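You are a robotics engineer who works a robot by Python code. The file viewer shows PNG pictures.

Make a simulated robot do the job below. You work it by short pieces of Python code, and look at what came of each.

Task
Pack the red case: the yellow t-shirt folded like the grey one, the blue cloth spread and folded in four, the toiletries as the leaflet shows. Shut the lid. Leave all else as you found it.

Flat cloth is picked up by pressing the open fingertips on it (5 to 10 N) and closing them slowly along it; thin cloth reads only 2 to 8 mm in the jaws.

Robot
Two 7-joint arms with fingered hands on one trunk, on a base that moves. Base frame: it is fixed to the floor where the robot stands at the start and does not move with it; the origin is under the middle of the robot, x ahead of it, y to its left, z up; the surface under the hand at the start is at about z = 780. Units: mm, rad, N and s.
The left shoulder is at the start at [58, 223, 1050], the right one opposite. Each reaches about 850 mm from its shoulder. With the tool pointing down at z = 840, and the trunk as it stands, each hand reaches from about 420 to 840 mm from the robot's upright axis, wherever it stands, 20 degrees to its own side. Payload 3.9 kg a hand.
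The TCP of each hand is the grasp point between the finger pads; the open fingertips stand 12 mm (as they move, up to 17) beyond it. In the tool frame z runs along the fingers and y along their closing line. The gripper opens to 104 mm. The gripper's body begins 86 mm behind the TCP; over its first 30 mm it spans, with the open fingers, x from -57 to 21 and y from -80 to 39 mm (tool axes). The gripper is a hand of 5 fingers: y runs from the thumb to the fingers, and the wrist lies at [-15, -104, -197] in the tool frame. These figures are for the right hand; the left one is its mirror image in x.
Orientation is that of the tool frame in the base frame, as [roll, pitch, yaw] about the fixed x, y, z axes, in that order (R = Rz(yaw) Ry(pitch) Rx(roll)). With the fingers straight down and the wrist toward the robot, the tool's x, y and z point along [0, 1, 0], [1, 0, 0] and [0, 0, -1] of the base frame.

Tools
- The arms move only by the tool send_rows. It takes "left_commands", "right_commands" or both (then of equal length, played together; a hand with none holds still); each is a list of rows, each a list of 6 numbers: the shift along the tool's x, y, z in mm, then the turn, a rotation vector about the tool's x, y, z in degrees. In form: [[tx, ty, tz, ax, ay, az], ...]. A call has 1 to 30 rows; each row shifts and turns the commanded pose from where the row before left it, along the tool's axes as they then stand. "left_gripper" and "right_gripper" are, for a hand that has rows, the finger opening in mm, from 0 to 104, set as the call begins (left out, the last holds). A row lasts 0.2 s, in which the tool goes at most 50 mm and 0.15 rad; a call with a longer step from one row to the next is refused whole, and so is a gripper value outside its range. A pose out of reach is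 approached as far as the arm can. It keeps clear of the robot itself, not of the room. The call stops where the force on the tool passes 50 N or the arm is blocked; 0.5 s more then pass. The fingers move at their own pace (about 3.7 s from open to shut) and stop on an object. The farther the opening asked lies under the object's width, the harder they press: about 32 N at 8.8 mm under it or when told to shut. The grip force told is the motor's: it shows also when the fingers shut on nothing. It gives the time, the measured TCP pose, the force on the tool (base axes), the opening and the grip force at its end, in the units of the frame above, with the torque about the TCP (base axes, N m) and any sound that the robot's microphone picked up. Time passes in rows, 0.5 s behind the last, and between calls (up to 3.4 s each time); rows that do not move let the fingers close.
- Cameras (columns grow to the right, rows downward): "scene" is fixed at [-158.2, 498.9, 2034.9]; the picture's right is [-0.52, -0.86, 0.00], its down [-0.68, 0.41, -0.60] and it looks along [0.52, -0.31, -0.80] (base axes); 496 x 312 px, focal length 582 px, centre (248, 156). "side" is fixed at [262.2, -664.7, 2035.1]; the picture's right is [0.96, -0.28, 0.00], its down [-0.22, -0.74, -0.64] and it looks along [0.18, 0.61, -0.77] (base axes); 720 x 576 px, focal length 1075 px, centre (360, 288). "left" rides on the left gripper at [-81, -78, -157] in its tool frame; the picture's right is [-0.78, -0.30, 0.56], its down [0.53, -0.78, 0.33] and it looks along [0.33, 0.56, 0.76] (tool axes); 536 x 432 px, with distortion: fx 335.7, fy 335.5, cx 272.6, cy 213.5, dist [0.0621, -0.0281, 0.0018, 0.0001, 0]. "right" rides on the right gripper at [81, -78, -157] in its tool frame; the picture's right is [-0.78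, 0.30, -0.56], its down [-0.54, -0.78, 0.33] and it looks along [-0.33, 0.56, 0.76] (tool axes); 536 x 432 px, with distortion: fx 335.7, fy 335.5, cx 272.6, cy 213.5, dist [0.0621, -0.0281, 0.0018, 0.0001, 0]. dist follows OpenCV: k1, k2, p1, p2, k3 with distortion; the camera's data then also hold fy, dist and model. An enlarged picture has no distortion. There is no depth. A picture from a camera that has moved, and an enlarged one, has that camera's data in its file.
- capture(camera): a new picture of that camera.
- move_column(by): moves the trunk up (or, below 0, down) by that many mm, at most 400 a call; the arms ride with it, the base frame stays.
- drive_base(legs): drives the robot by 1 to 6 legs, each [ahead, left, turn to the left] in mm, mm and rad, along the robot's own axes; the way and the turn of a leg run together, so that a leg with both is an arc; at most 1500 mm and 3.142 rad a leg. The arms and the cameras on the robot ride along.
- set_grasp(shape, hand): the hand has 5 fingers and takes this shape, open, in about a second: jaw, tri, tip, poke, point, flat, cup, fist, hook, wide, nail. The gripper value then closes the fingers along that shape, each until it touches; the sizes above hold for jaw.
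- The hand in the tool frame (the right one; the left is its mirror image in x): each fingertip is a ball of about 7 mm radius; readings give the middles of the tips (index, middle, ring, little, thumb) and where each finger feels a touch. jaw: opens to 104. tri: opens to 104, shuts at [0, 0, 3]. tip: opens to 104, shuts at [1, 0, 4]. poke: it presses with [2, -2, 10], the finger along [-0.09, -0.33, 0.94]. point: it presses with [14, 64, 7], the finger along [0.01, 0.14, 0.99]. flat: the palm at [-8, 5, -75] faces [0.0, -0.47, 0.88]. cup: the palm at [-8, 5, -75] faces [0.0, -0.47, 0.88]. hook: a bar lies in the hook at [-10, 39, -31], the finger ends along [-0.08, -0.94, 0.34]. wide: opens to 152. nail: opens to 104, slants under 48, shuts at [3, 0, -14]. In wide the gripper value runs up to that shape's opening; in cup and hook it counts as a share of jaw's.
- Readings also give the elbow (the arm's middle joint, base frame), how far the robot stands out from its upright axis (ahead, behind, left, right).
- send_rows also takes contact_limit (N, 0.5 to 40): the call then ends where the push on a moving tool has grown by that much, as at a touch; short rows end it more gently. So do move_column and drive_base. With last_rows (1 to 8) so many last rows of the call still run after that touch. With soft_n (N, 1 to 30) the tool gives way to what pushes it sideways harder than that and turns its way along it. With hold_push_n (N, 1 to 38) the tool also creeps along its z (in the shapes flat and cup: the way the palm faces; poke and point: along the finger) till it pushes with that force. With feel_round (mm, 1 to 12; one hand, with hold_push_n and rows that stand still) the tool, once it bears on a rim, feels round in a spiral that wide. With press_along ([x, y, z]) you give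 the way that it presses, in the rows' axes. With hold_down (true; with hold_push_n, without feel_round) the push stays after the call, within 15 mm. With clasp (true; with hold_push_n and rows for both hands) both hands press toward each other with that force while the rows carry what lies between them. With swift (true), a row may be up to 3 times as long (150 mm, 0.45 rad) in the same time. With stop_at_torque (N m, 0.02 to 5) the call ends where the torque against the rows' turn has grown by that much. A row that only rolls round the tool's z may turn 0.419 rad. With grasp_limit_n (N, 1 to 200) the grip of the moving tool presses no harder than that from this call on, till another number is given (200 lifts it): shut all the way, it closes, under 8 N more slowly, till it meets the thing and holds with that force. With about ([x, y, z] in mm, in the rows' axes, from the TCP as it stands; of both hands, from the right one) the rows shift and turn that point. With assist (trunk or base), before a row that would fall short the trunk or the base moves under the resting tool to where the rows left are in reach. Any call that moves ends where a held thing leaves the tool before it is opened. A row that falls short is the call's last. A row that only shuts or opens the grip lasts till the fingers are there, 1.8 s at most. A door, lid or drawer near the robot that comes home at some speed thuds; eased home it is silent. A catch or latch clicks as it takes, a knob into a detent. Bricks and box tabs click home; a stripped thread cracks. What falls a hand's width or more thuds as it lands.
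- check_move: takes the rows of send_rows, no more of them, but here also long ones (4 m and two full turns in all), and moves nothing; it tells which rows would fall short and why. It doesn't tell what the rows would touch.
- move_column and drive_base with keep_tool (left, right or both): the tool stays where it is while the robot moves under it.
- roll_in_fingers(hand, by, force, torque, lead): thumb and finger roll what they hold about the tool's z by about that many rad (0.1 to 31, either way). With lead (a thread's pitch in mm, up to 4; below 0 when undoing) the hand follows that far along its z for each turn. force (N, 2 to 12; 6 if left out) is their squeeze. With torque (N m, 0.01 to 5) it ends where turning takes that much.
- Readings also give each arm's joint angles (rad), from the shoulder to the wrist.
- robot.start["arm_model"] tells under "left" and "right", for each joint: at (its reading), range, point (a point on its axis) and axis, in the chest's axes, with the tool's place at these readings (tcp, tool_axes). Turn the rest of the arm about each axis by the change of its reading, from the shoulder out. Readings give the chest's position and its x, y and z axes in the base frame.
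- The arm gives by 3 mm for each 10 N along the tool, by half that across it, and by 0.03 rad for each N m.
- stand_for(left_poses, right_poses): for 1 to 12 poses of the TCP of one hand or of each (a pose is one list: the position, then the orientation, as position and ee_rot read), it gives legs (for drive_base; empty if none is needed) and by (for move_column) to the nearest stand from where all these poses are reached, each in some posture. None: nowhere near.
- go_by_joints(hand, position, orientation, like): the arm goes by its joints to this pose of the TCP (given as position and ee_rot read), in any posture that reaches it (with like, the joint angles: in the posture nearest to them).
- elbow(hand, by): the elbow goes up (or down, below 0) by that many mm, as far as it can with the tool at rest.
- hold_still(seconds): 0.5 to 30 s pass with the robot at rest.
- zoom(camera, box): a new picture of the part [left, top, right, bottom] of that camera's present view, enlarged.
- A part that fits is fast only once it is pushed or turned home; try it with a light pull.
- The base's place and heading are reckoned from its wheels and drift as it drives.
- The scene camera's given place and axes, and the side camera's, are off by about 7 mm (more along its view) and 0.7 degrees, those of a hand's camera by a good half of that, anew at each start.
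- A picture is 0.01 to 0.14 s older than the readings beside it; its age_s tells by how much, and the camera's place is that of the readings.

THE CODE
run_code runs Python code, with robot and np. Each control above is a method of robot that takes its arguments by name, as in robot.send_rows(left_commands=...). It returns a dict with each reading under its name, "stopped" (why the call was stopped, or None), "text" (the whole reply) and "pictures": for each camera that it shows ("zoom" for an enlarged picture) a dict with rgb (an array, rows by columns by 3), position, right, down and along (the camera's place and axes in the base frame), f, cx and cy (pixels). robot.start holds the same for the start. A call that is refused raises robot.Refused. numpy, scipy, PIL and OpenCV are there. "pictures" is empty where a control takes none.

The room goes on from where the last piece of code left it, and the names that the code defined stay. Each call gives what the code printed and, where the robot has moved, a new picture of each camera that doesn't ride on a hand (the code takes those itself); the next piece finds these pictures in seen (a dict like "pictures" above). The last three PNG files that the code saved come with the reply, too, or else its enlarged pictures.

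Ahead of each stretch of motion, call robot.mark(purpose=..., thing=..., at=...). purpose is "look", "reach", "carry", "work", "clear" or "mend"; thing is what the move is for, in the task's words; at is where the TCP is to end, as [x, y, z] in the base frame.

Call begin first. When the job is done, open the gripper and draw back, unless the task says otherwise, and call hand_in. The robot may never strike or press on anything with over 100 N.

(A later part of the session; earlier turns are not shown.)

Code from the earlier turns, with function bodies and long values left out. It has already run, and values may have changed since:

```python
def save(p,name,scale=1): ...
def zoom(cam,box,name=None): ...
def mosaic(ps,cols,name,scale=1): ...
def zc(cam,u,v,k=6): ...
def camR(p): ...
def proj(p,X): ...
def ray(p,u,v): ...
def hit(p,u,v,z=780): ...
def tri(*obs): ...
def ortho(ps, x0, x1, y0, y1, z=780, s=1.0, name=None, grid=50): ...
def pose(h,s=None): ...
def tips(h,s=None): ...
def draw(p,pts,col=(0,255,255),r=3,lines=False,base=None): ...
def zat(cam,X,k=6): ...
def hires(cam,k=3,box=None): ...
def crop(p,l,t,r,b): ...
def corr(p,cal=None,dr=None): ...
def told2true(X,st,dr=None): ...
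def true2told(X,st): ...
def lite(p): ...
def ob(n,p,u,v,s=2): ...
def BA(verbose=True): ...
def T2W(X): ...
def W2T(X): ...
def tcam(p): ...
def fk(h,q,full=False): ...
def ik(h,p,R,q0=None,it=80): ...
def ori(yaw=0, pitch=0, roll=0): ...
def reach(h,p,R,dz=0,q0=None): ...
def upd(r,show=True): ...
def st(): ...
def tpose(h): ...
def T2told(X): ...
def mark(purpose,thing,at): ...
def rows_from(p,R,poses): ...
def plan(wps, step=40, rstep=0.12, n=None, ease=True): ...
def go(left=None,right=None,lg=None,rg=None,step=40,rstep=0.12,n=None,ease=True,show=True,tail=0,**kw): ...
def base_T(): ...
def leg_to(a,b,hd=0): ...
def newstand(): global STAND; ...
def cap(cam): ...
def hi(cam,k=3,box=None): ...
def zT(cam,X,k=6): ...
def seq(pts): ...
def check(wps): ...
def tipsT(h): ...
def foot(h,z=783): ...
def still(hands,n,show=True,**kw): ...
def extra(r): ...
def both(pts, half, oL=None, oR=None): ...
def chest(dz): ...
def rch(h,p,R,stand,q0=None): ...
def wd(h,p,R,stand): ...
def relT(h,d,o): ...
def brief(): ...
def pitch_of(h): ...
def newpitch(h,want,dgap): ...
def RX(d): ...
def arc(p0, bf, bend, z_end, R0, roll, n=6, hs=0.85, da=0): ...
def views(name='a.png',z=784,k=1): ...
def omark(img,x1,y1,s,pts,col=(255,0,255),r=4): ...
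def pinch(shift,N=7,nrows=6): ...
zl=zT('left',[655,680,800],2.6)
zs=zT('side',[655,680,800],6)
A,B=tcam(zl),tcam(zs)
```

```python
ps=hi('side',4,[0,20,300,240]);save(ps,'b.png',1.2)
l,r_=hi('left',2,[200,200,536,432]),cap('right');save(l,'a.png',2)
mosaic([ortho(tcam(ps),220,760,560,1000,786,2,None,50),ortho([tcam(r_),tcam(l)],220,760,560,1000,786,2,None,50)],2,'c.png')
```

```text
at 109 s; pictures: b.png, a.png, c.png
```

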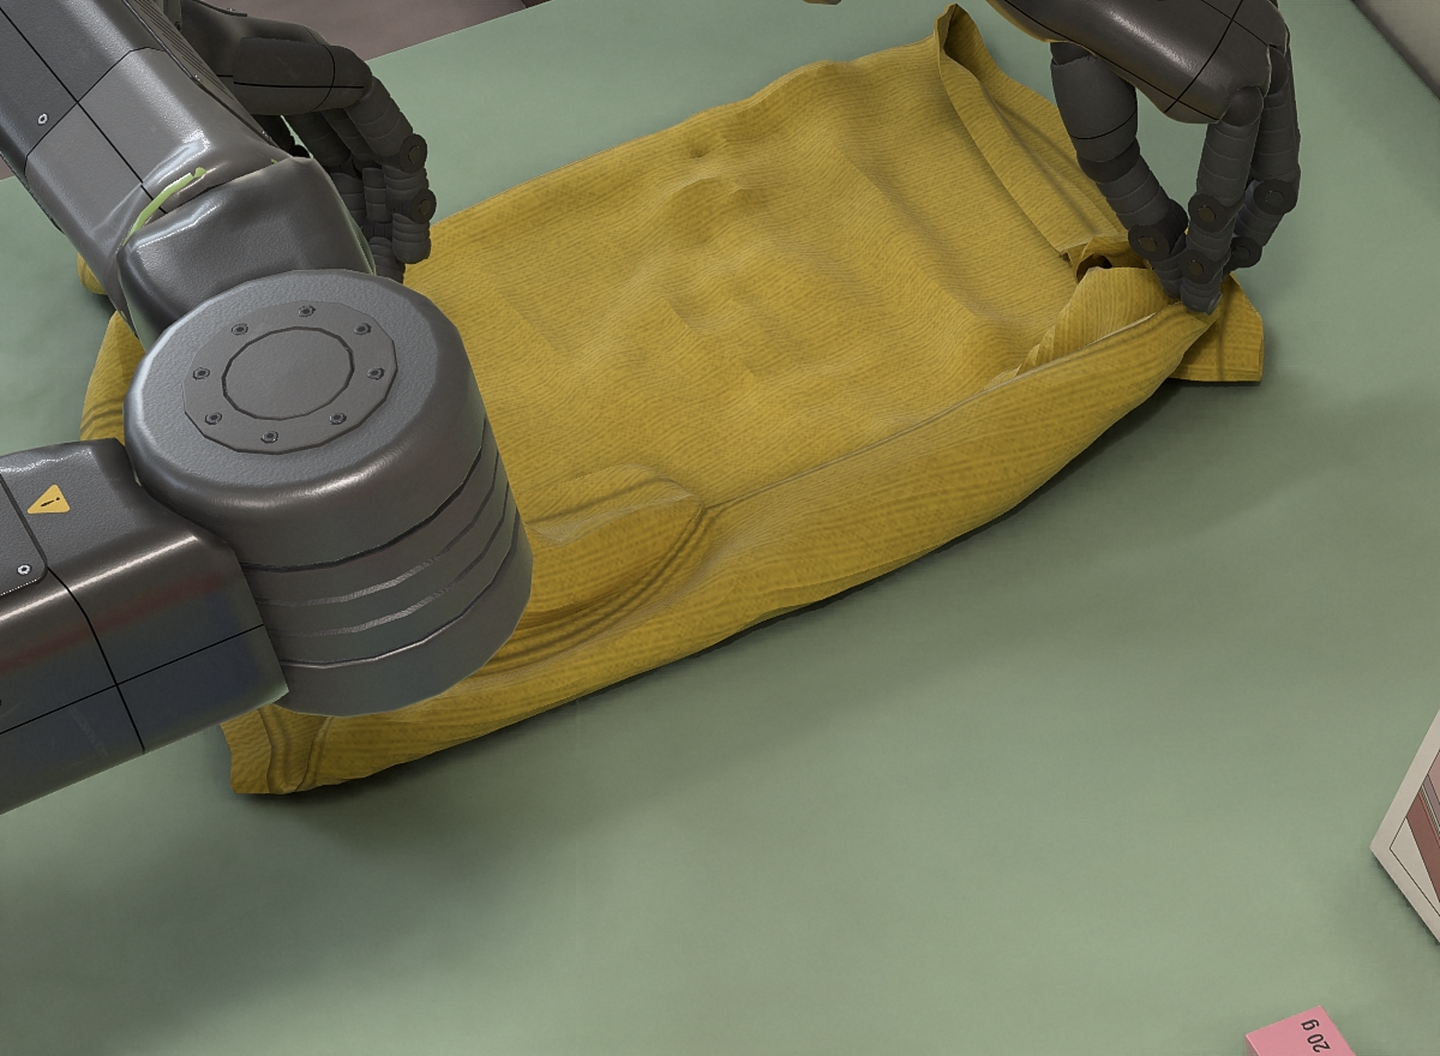

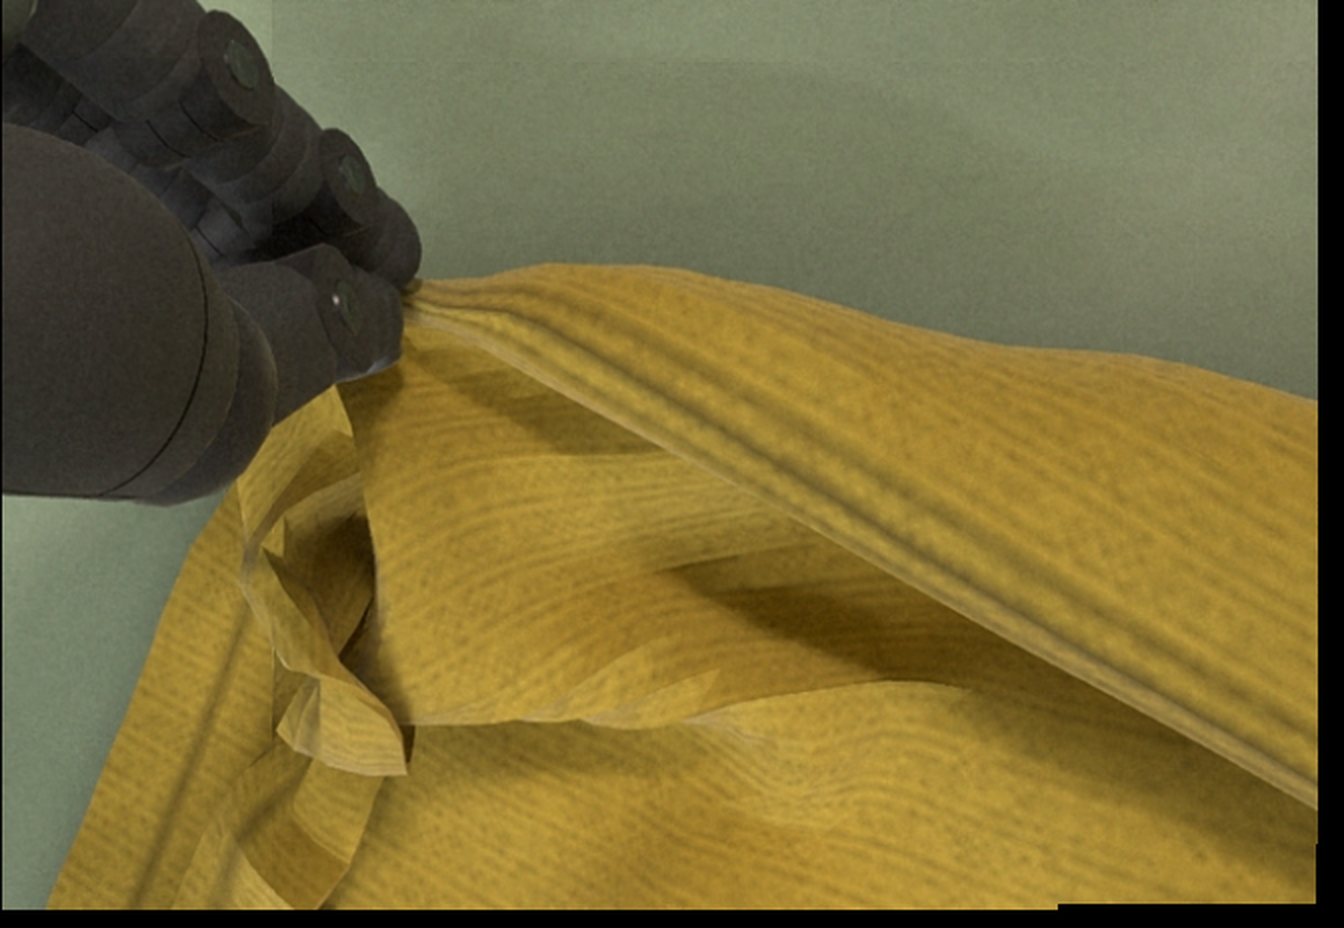

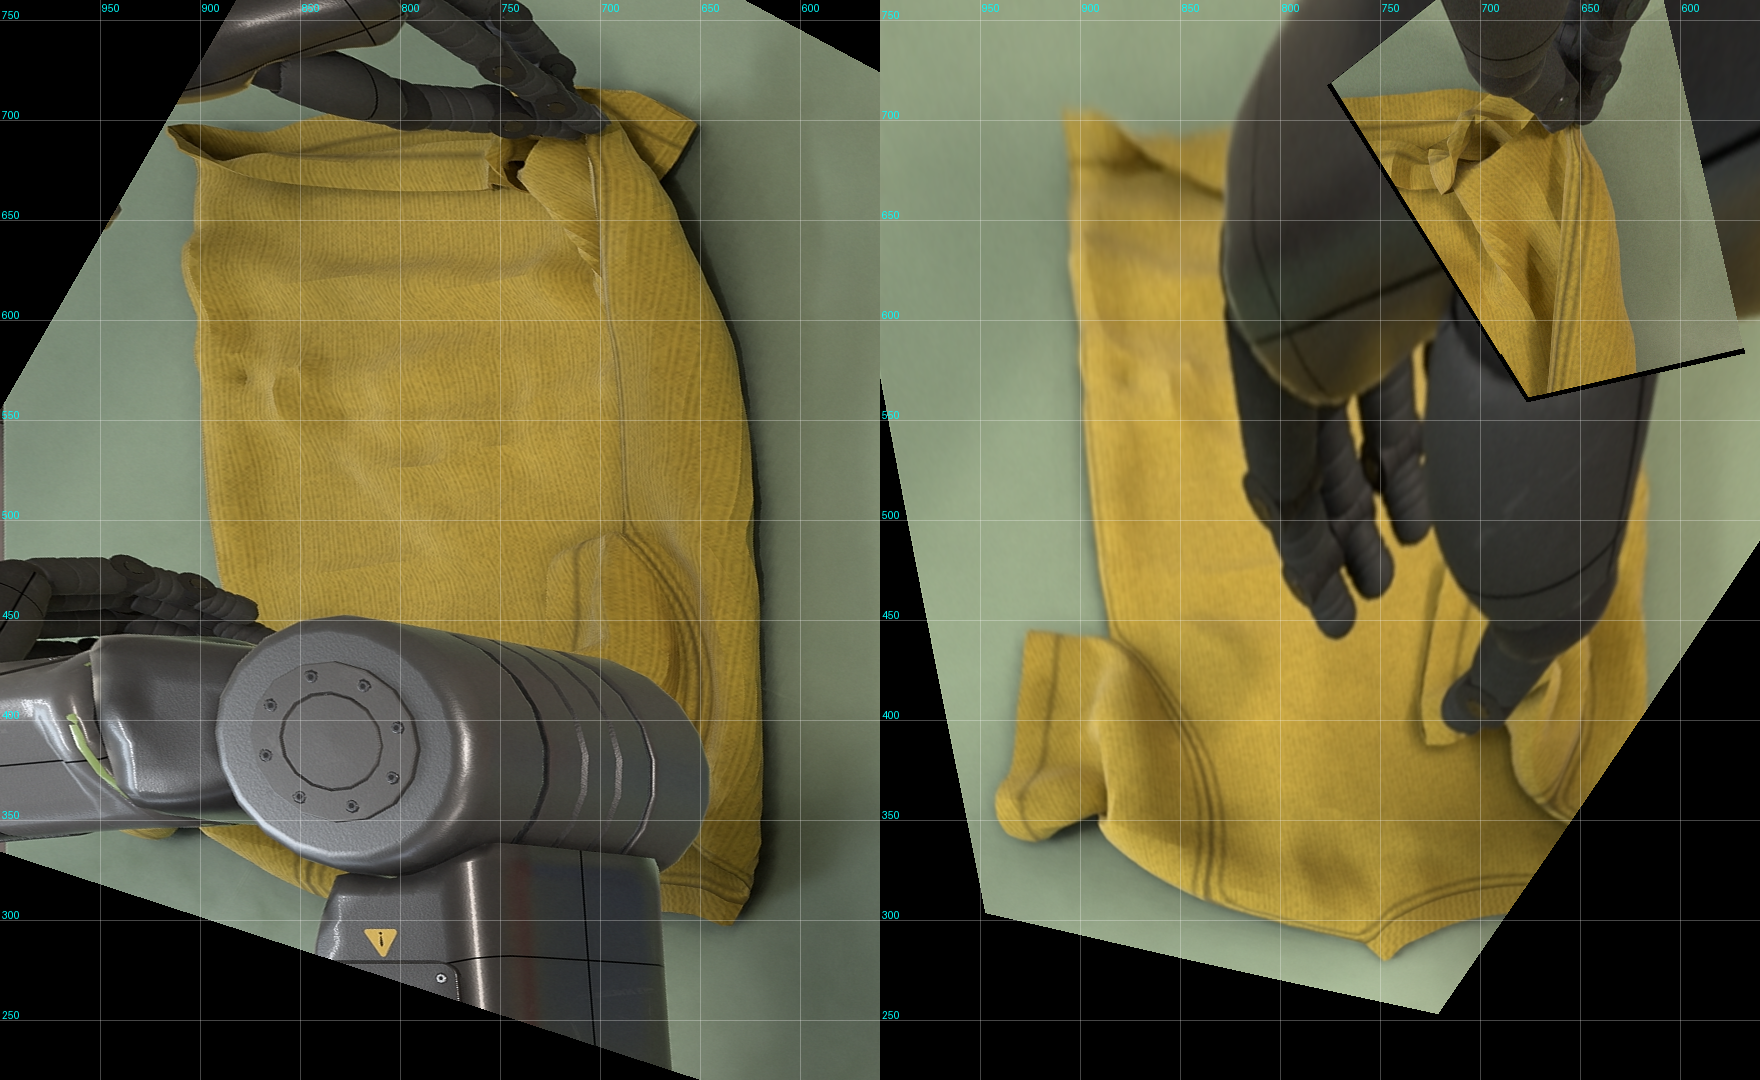

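```python
go(left=[(np.array([680,690,828.]),ori(-42,12,-8)),(np.array([679,712,810.]),ori(-42,18,-12))],step=12)
mark('clear','yellow t-shirt',[670,800,865])
still(['left'],3,False,left_gripper=30)
go(left=[(np.array([679,722,820.]),ori(-40,18,-12)),(np.array([670,790,868.]),ori(-15,8,-4))],step=20)
ps=hi('side',4,[0,20,300,240]);save(ps,'b.png',1.2)
l,r_=cap('left'),cap('right');mosaic([l,r_],2,'a.png',1.6)
mosaic([ortho(tcam(ps),220,760,560,1000,786,2,None,50),ortho([tcam(r_),tcam(l)],220,760,560,1000,786,2,None,50)],2,'c.png')
```

```text
t 111.1 stopped None
  left T [678.9 712.2 810.3] z-axis [0.08, -0.35, -0.93] y-axis [0.71, -0.64, 0.31] F [ 0.2 -0.4  0.6] gap 0.0 grip 32.3
  right T [375.  760.4 871.4] z-axis [0.02, -0.24, -0.97] y-axis [0.74, 0.65, -0.15] F [-0.1  0.3 -0.1] gap 39.4 grip 0.1
  rows 7 err {'left': [-0.1, 0.2, 0.3]}
t 114.5 stopped None
  left T [669.4 790.8 867.3] z-axis [0.12, -0.11, -0.99] y-axis [0.96, -0.26, 0.15] F [ 0.2 -0.2  0.4] gap 30.8 grip 0.1
  right T [375.  760.5 871.3] z-axis [0.02, -0.24, -0.97] y-axis [0.74, 0.65, -0.15] F [-0.2  0.1  0. ] gap 39.4 grip 0.1
  rows 8 err {'left': [-0.6, 0.8, -0.7]}
at 114 s; pictures: scene, side, b.png, a.png, c.png
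```

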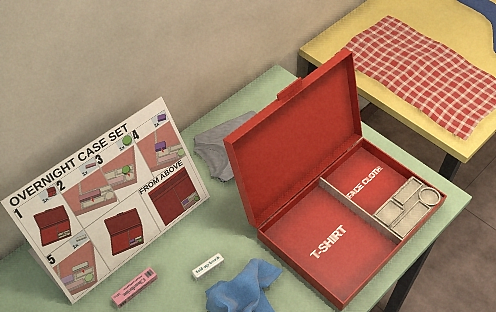

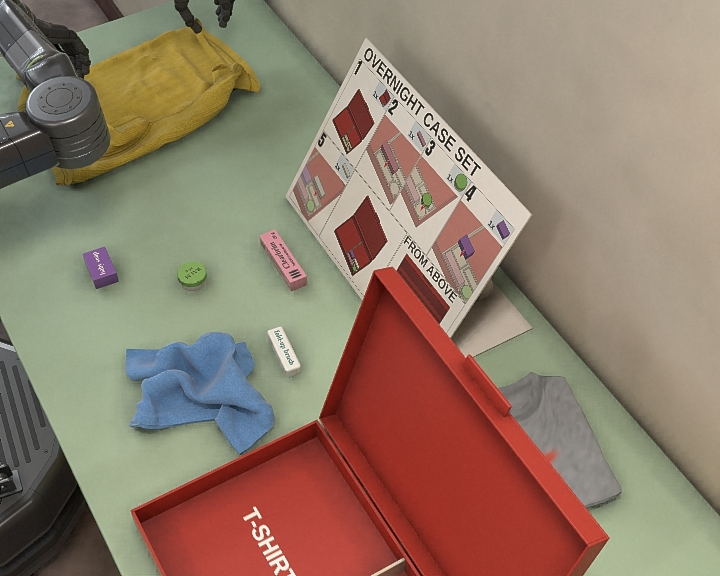

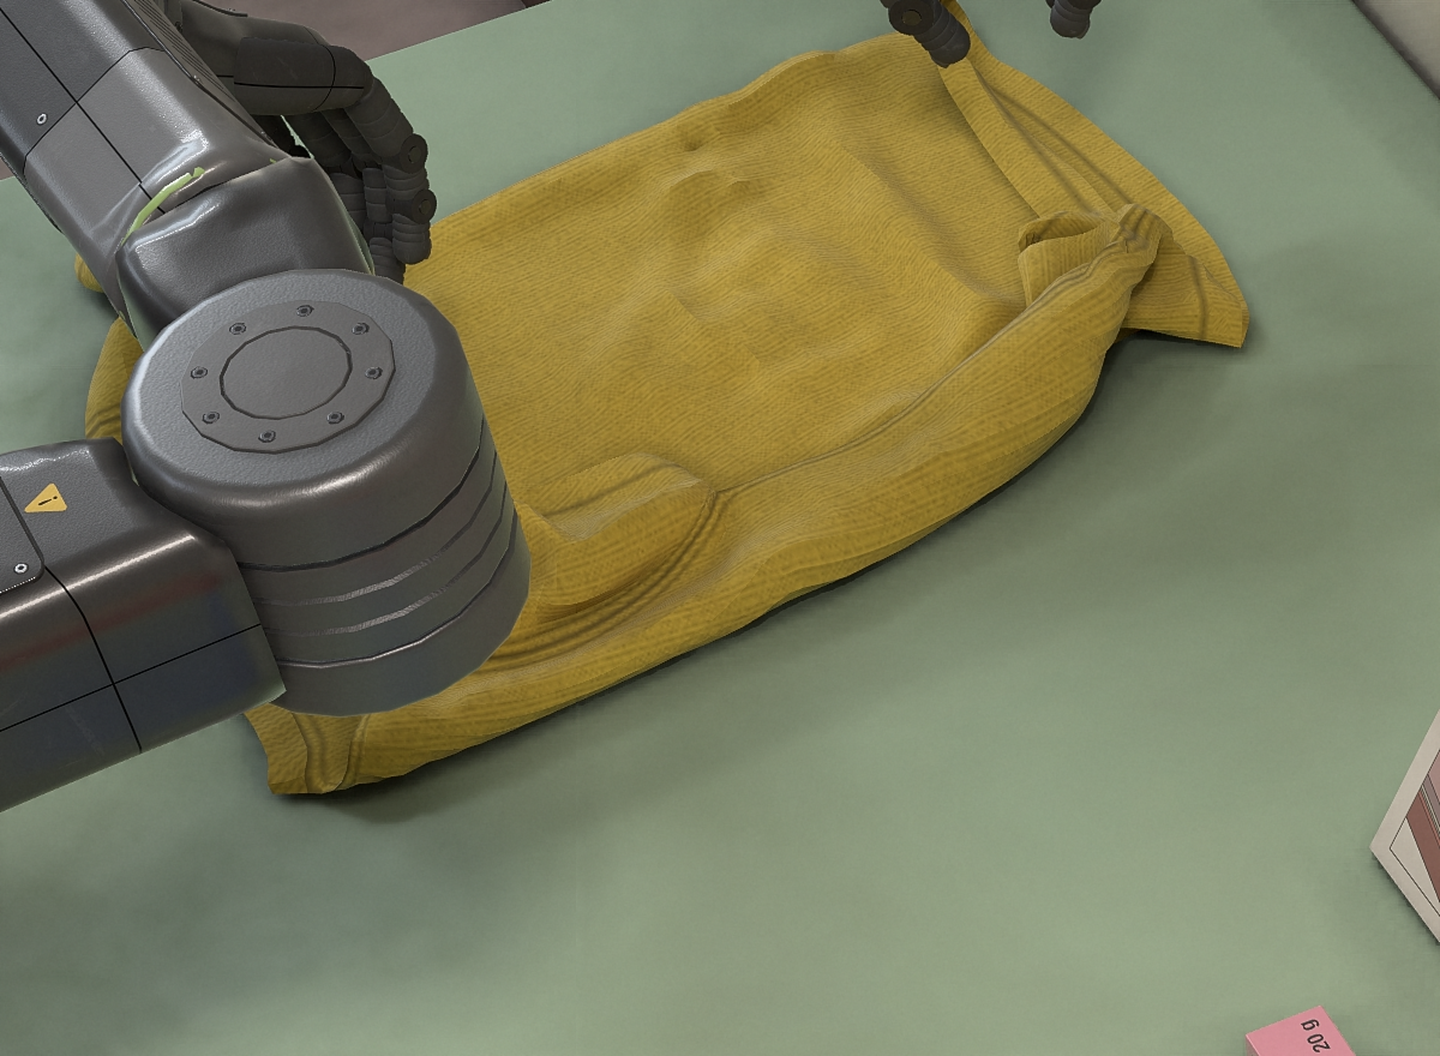

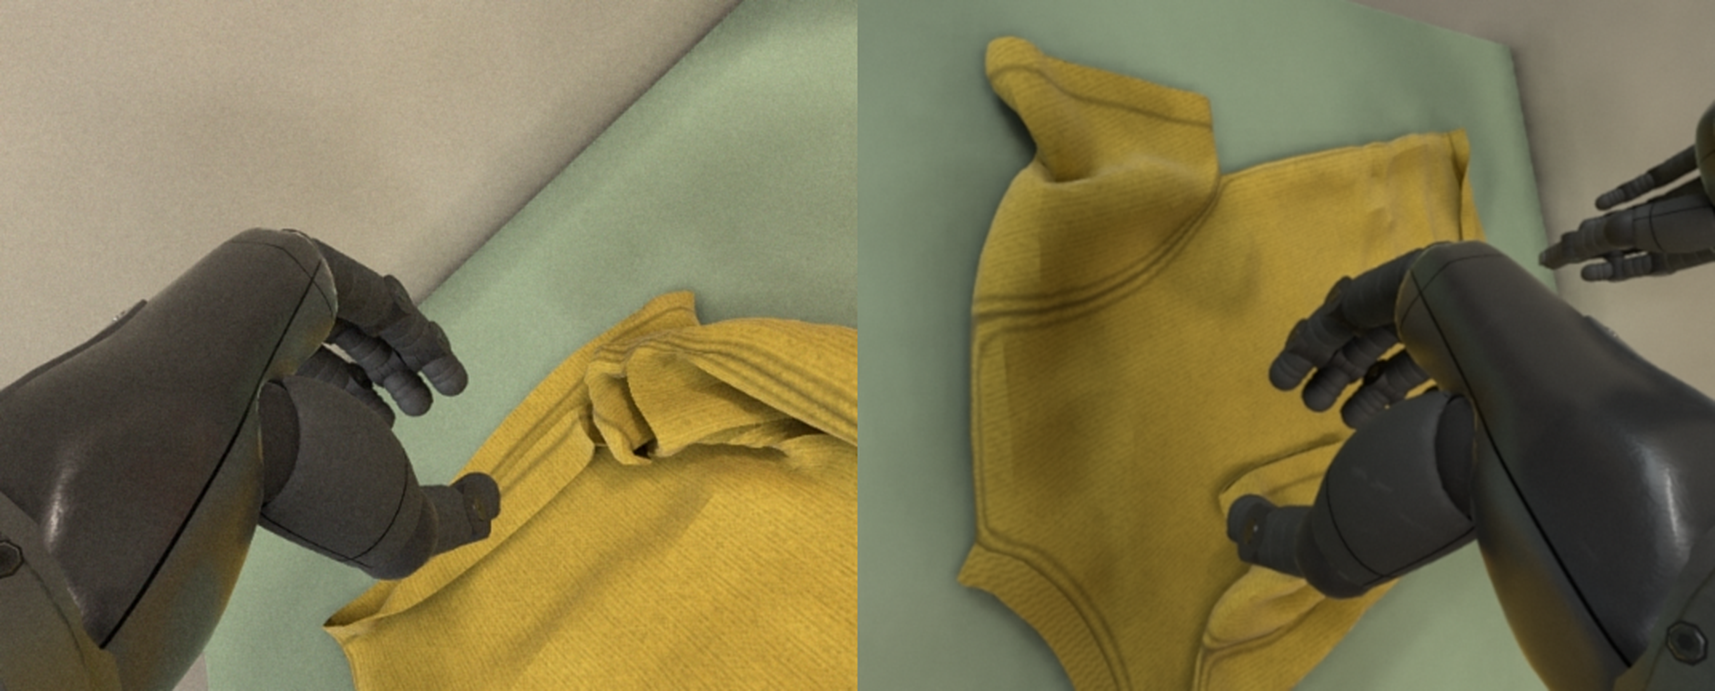

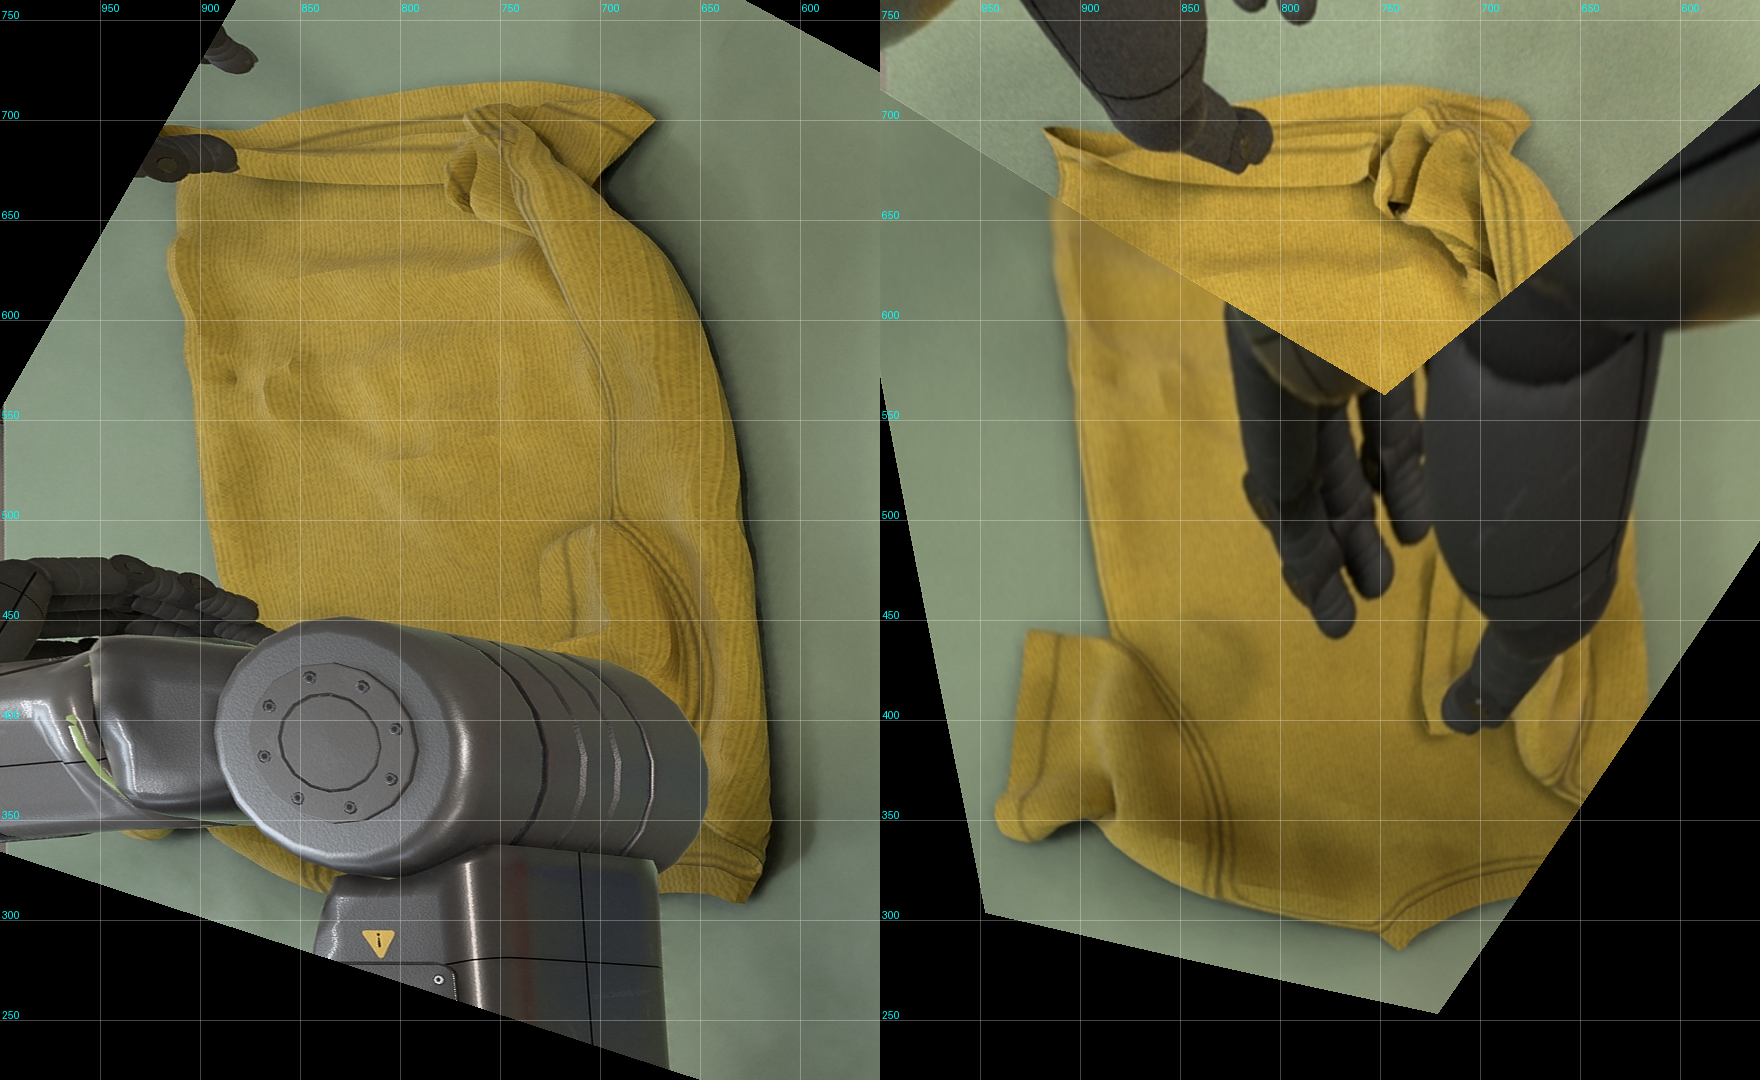

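```python
l0=zT('left',[690,905,795],3);r0=zT('right',[360,925,790],3)
Wl=seq([([675,860,865],(-5,5)),([684,898,845],(3,2))]);Wr=seq([([368,850,865],(60,2)),([364,922,840],(75,1.5))])
check({'left':Wl+seq([([684,898,795],(3,2)),([700,840,835],(3,8,12)),([708,772,812],(3,10,30))]),'right':Wr+seq([([364,922,795],(75,1.5)),([395,790,880],(75,15)),([424,652,825],(75,35))])})
```

```text
right hand would fall short: row 5 (row 5: joint 7 at its end (1 is at the shoulder); short by 121.0 mm and 0.279 rad; another posture of the arm reaches the last pose; with assist the robot looks for a place from which the rows are in reach)
at 114 s; pictures: scene, side, 463_zoom.png, 465_zoom.png
```

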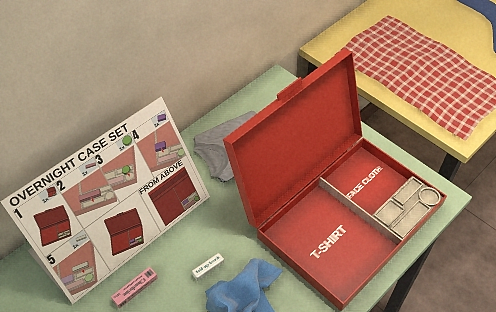

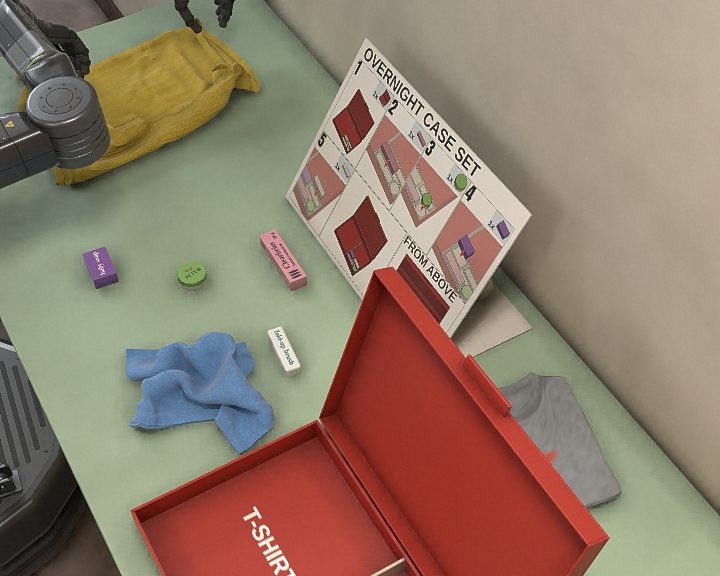

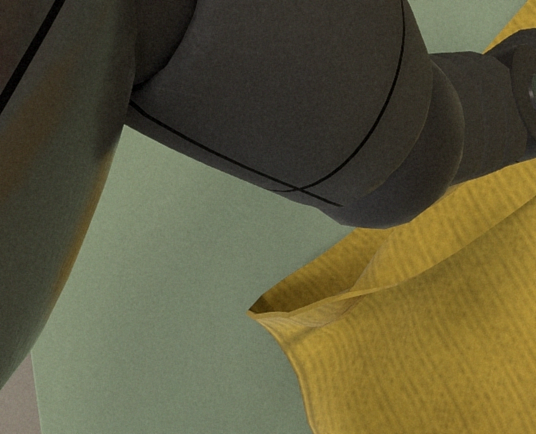

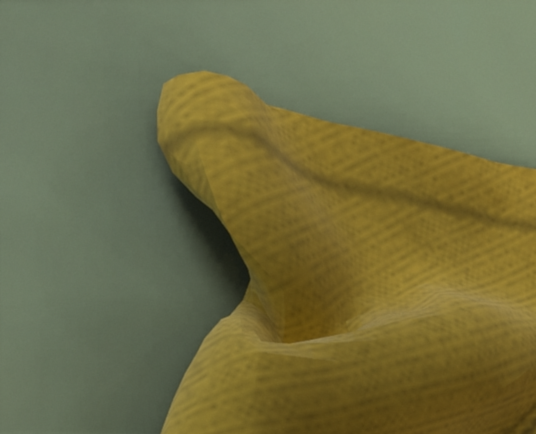

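```python
Wr=seq([([368,850,865],(55,2)),([364,922,840],(65,1.5))])
r=check({'left':Wl+seq([([684,898,795],(3,2)),([700,840,835],(3,8,12)),([708,772,812],(3,10,30))]),'right':Wr+seq([([364,922,795],(65,1.5)),([395,790,880],(55,8,5)),([424,652,825],(42,18,18))])})
if 'every row' in r['text']:
    mark('reach','yellow t-shirt',[684,898,795])
    go(left=Wl,right=Wr,lg=26,rg=36,step=30)
    l1=zT('left',[690,905,795],2.5);r1=zT('right',[360,925,790],2.5)
    mosaic([draw(tcam(l1),foot('left',790)),draw(tcam(r1),foot('right'))],2,'a.png',1.6)
```

```text
every row is in reach
t 117.1 stopped None
  left T [684.2 897.  844.7] z-axis [0.03, 0.01, -1.0] y-axis [1.0, 0.05, 0.03] F [ 0.2 -0.2 -0.3] gap 24.8 grip 0.0
  right T [364.5 921.5 840.5] z-axis [0.01, 0.02, -1.0] y-axis [0.42, 0.91, 0.02] F [-0.4 -0.1  0.3] gap 36.2 grip 0.0
  rows 8 err {'left': [0.2, -1.0, -0.3], 'right': [0.5, -0.5, 0.5]}
at 117 s; pictures: scene, side, a.png
```

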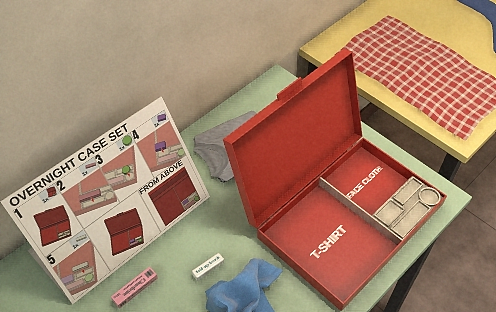

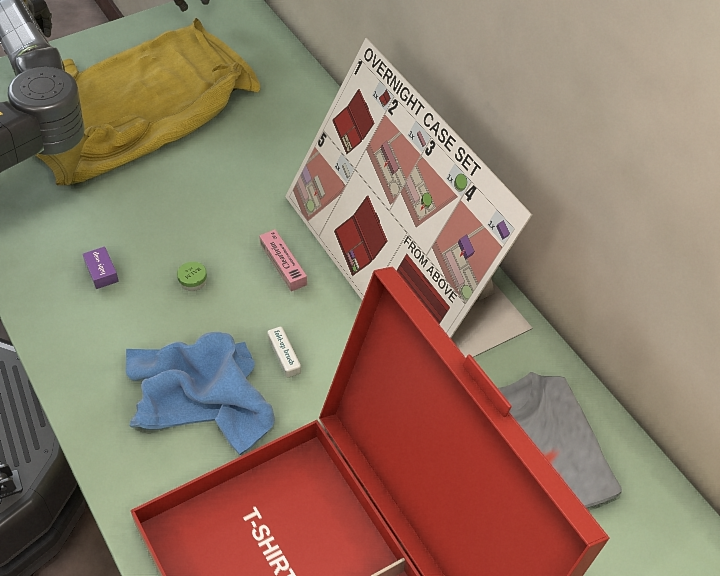

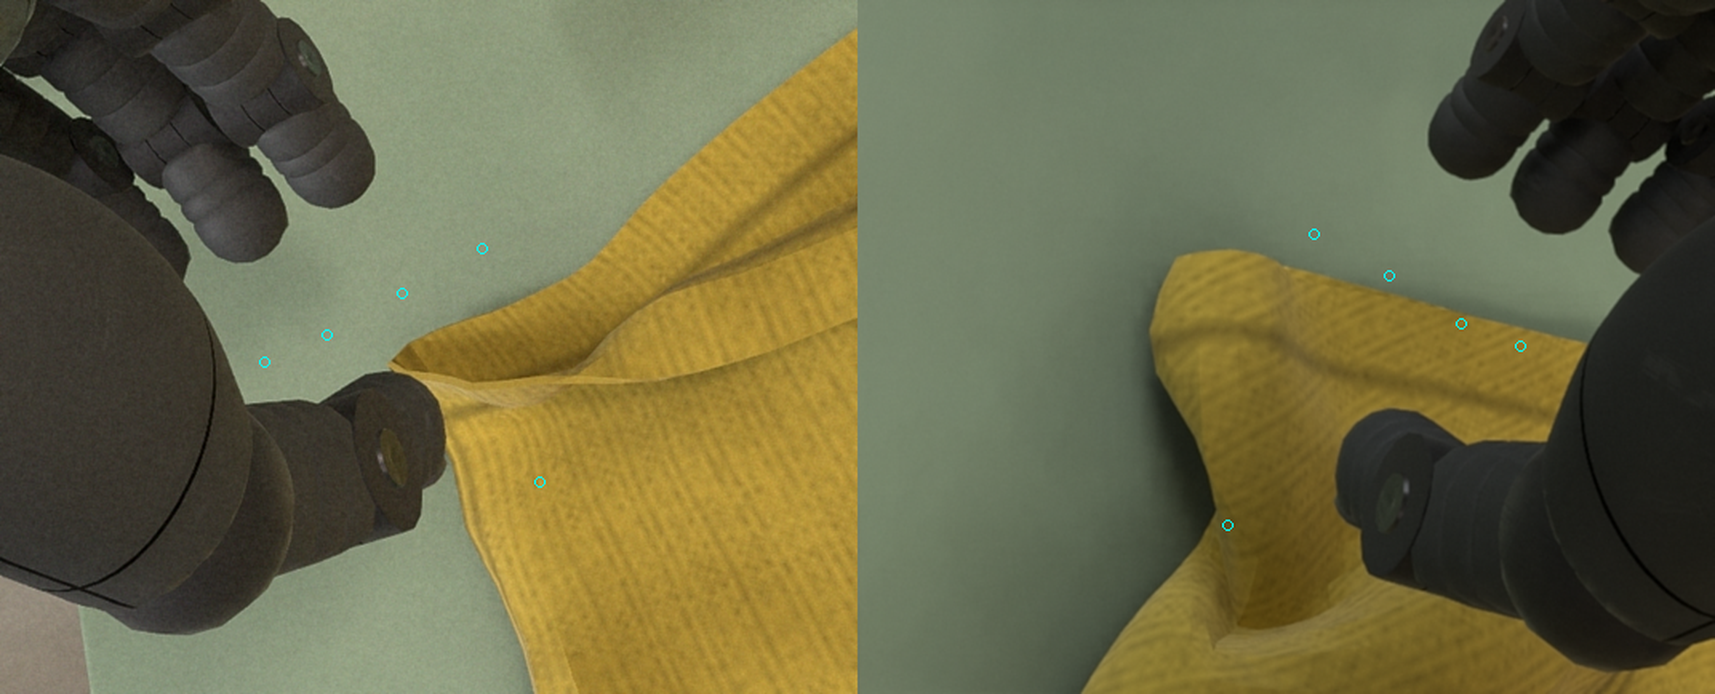

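```python
zs=zT('side',[680,880,795],6);save(zs,'b.png',1.3)
print('beak',tri((tcam(l0),249,312),(tcam(l1),391/1.6,364/1.6)))
print('cuff stitch at edge',tri((tcam(r0),160,142),(tcam(r1),(1151-857.6)/1.6,332/1.6)))
print('cuff top',tri((tcam(r0),200,71),(tcam(r1),(1215-857.6)/1.6,250/1.6)))
print('stitch kink',tri((tcam(r0),255,135),(tcam(r1),(1272-857.6)/1.6,335/1.6)))
mosaic([omark(ortho(tcam(l1),640,730,850,950,795,6,None,10),730,950,6,foot('left')),omark(ortho(tcam(r1),320,420,870,970,790,6,None,10),420,970,6,foot('right'))],2,'a.png',1.3)
```

```text
beak (array([692.9, 915.2, 790.4]), array([0., 0.]))
cuff stitch at edge (array([341.6, 929.5, 778.3]), array([0.1, 0.1]))
cuff top (array([350.7, 942.6, 785.3]), array([0.9, 0.9]))
stitch kink (array([358.4, 927.7, 789.2]), array([0.1, 0.1]))
at 117 s; pictures: b.png, a.png
```

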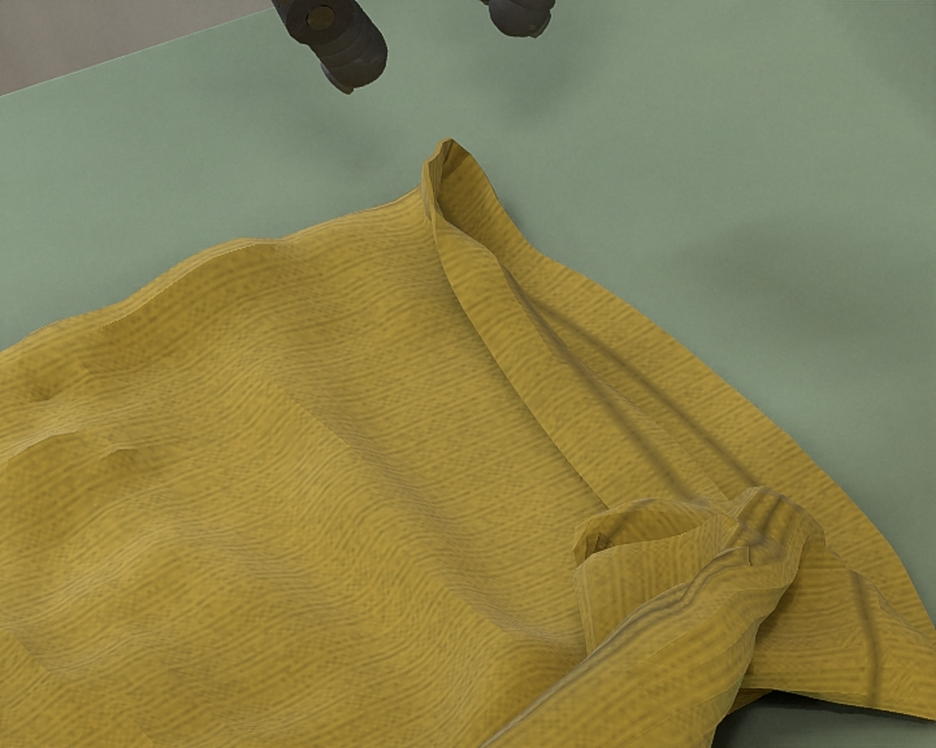

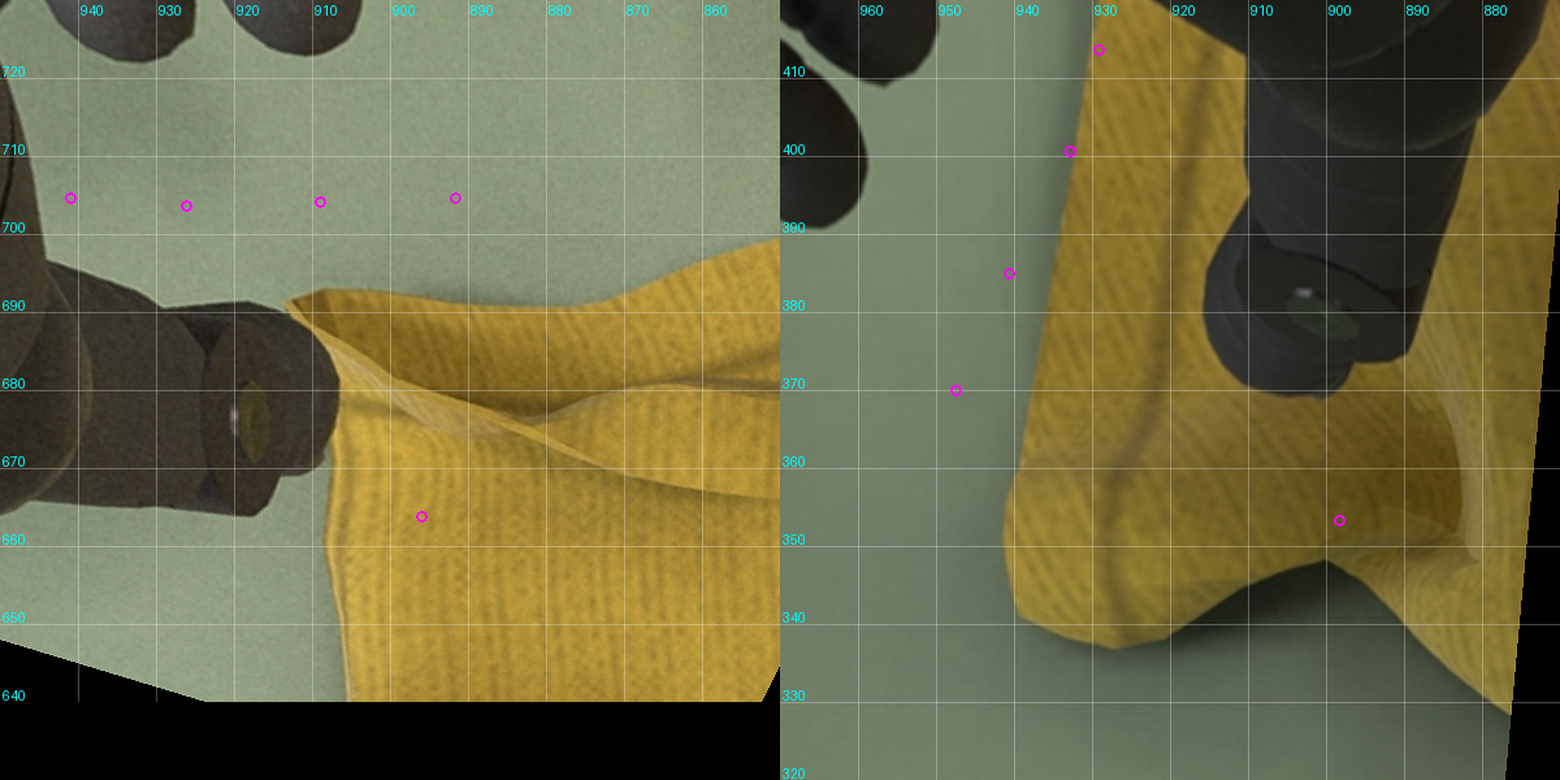

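```python
go(left=seq([([683,899,799],(3,3))]),right=seq([([371,923,800],(68,3))]),step=15)
r=pinch({'left':[-5,0,0],'right':[-2,-4,0]},N=6,nrows=6);brief()
mosaic([zT('left',tpose('left')[0],2.5),zT('right',tpose('right')[0],2.5)],2,'a.png',1.6)
```

```text
t 118.7 stopped None
  left T [682.6 898.6 799.5] z-axis [0.06, -0.0, -1.0] y-axis [1.0, 0.05, 0.06] F [0.1 0.  0.1] gap 24.8 grip 0.0
  right T [371.2 922.9 800.1] z-axis [0.02, 0.05, -1.0] y-axis [0.38, 0.92, 0.06] F [-0.3  0.5  0.2] gap 36.2 grip 0.1
  rows 6 err {'left': [-0.4, -0.4, 0.5], 'right': [0.2, -0.1, 0.1]}
t 123.5 stopped None
  left T [679.5 898.7 793. ] z-axis [0.06, -0.0, -1.0] y-axis [1.0, 0.05, 0.06] F [1.3 0.5 5.7] gap 0.0 grip 31.8
  right T [368.8 920.7 793.7] z-axis [0.02, 0.06, -1.0] y-axis [0.38, 0.92, 0.06] F [-0.1  1.   5.8] gap 0.0 grip 32.0
  left tq [-0.01, -0.03, -0.02] tips [[683.0, 891.6, 789.5], [681.6, 913.2, 789.5], [678.2, 926.3, 792.8], [682.1, 902.7, 793.4]]
  right tq [-0.06, -0.04, -0.02] tips [[363.8, 926.3, 789.7], [378.5, 919.4, 788.9], [394.8, 908.6, 793.1], [366.4, 913.5, 789.8]]
at 123 s; pictures: scene, side, a.png
```

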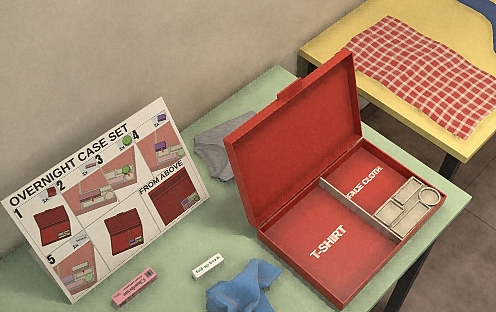

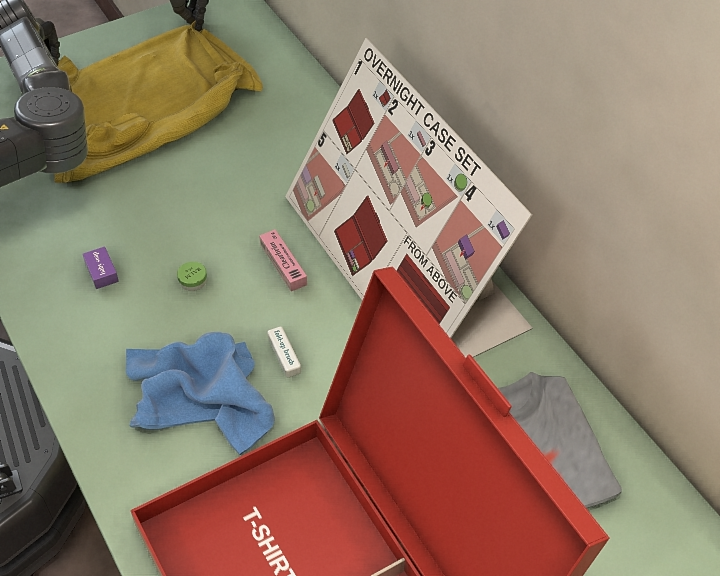

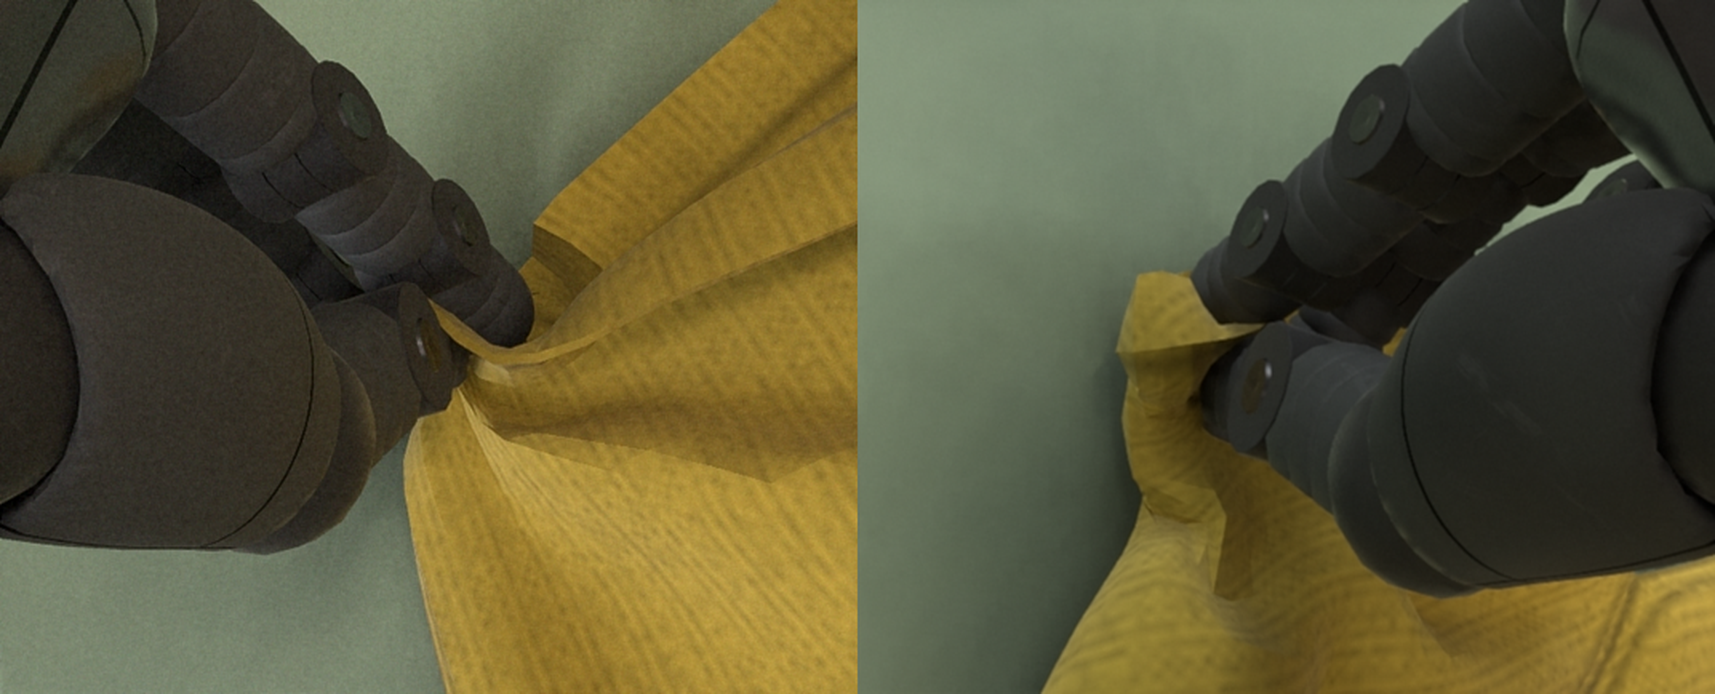

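```python
mark('work','yellow t-shirt',[703,778,812])
r=go(left=seq([([683,878,818],(3,4,4)),([692,838,836],(3,7,12))]),right=seq([([376,880,840],(63,4,2)),([392,795,880],(55,8,5))]),step=18)
ps=hi('side',4,[0,10,300,240]);save(ps,'b.png',1.2)
l,r_=cap('left'),cap('right');mosaic([l,r_],2,'a.png',1.6)
```

```text
t 126.0 stopped None
  left T [691.5 838.1 832.6] z-axis [0.1, 0.22, -0.97] y-axis [0.99, 0.05, 0.11] F [-0.2  0.3 -0.2] gap 0.0 grip 31.7
  right T [392.1 795.2 878.2] z-axis [0.01, 0.16, -0.99] y-axis [0.56, 0.82, 0.13] F [0.2 0.2 0.1] gap 0.0 grip 31.9
  rows 11 err {'left': [-0.5, 0.1, -3.4], 'right': [0.1, 0.2, -1.8]}
at 126 s; pictures: scene, side, b.png, a.png
```

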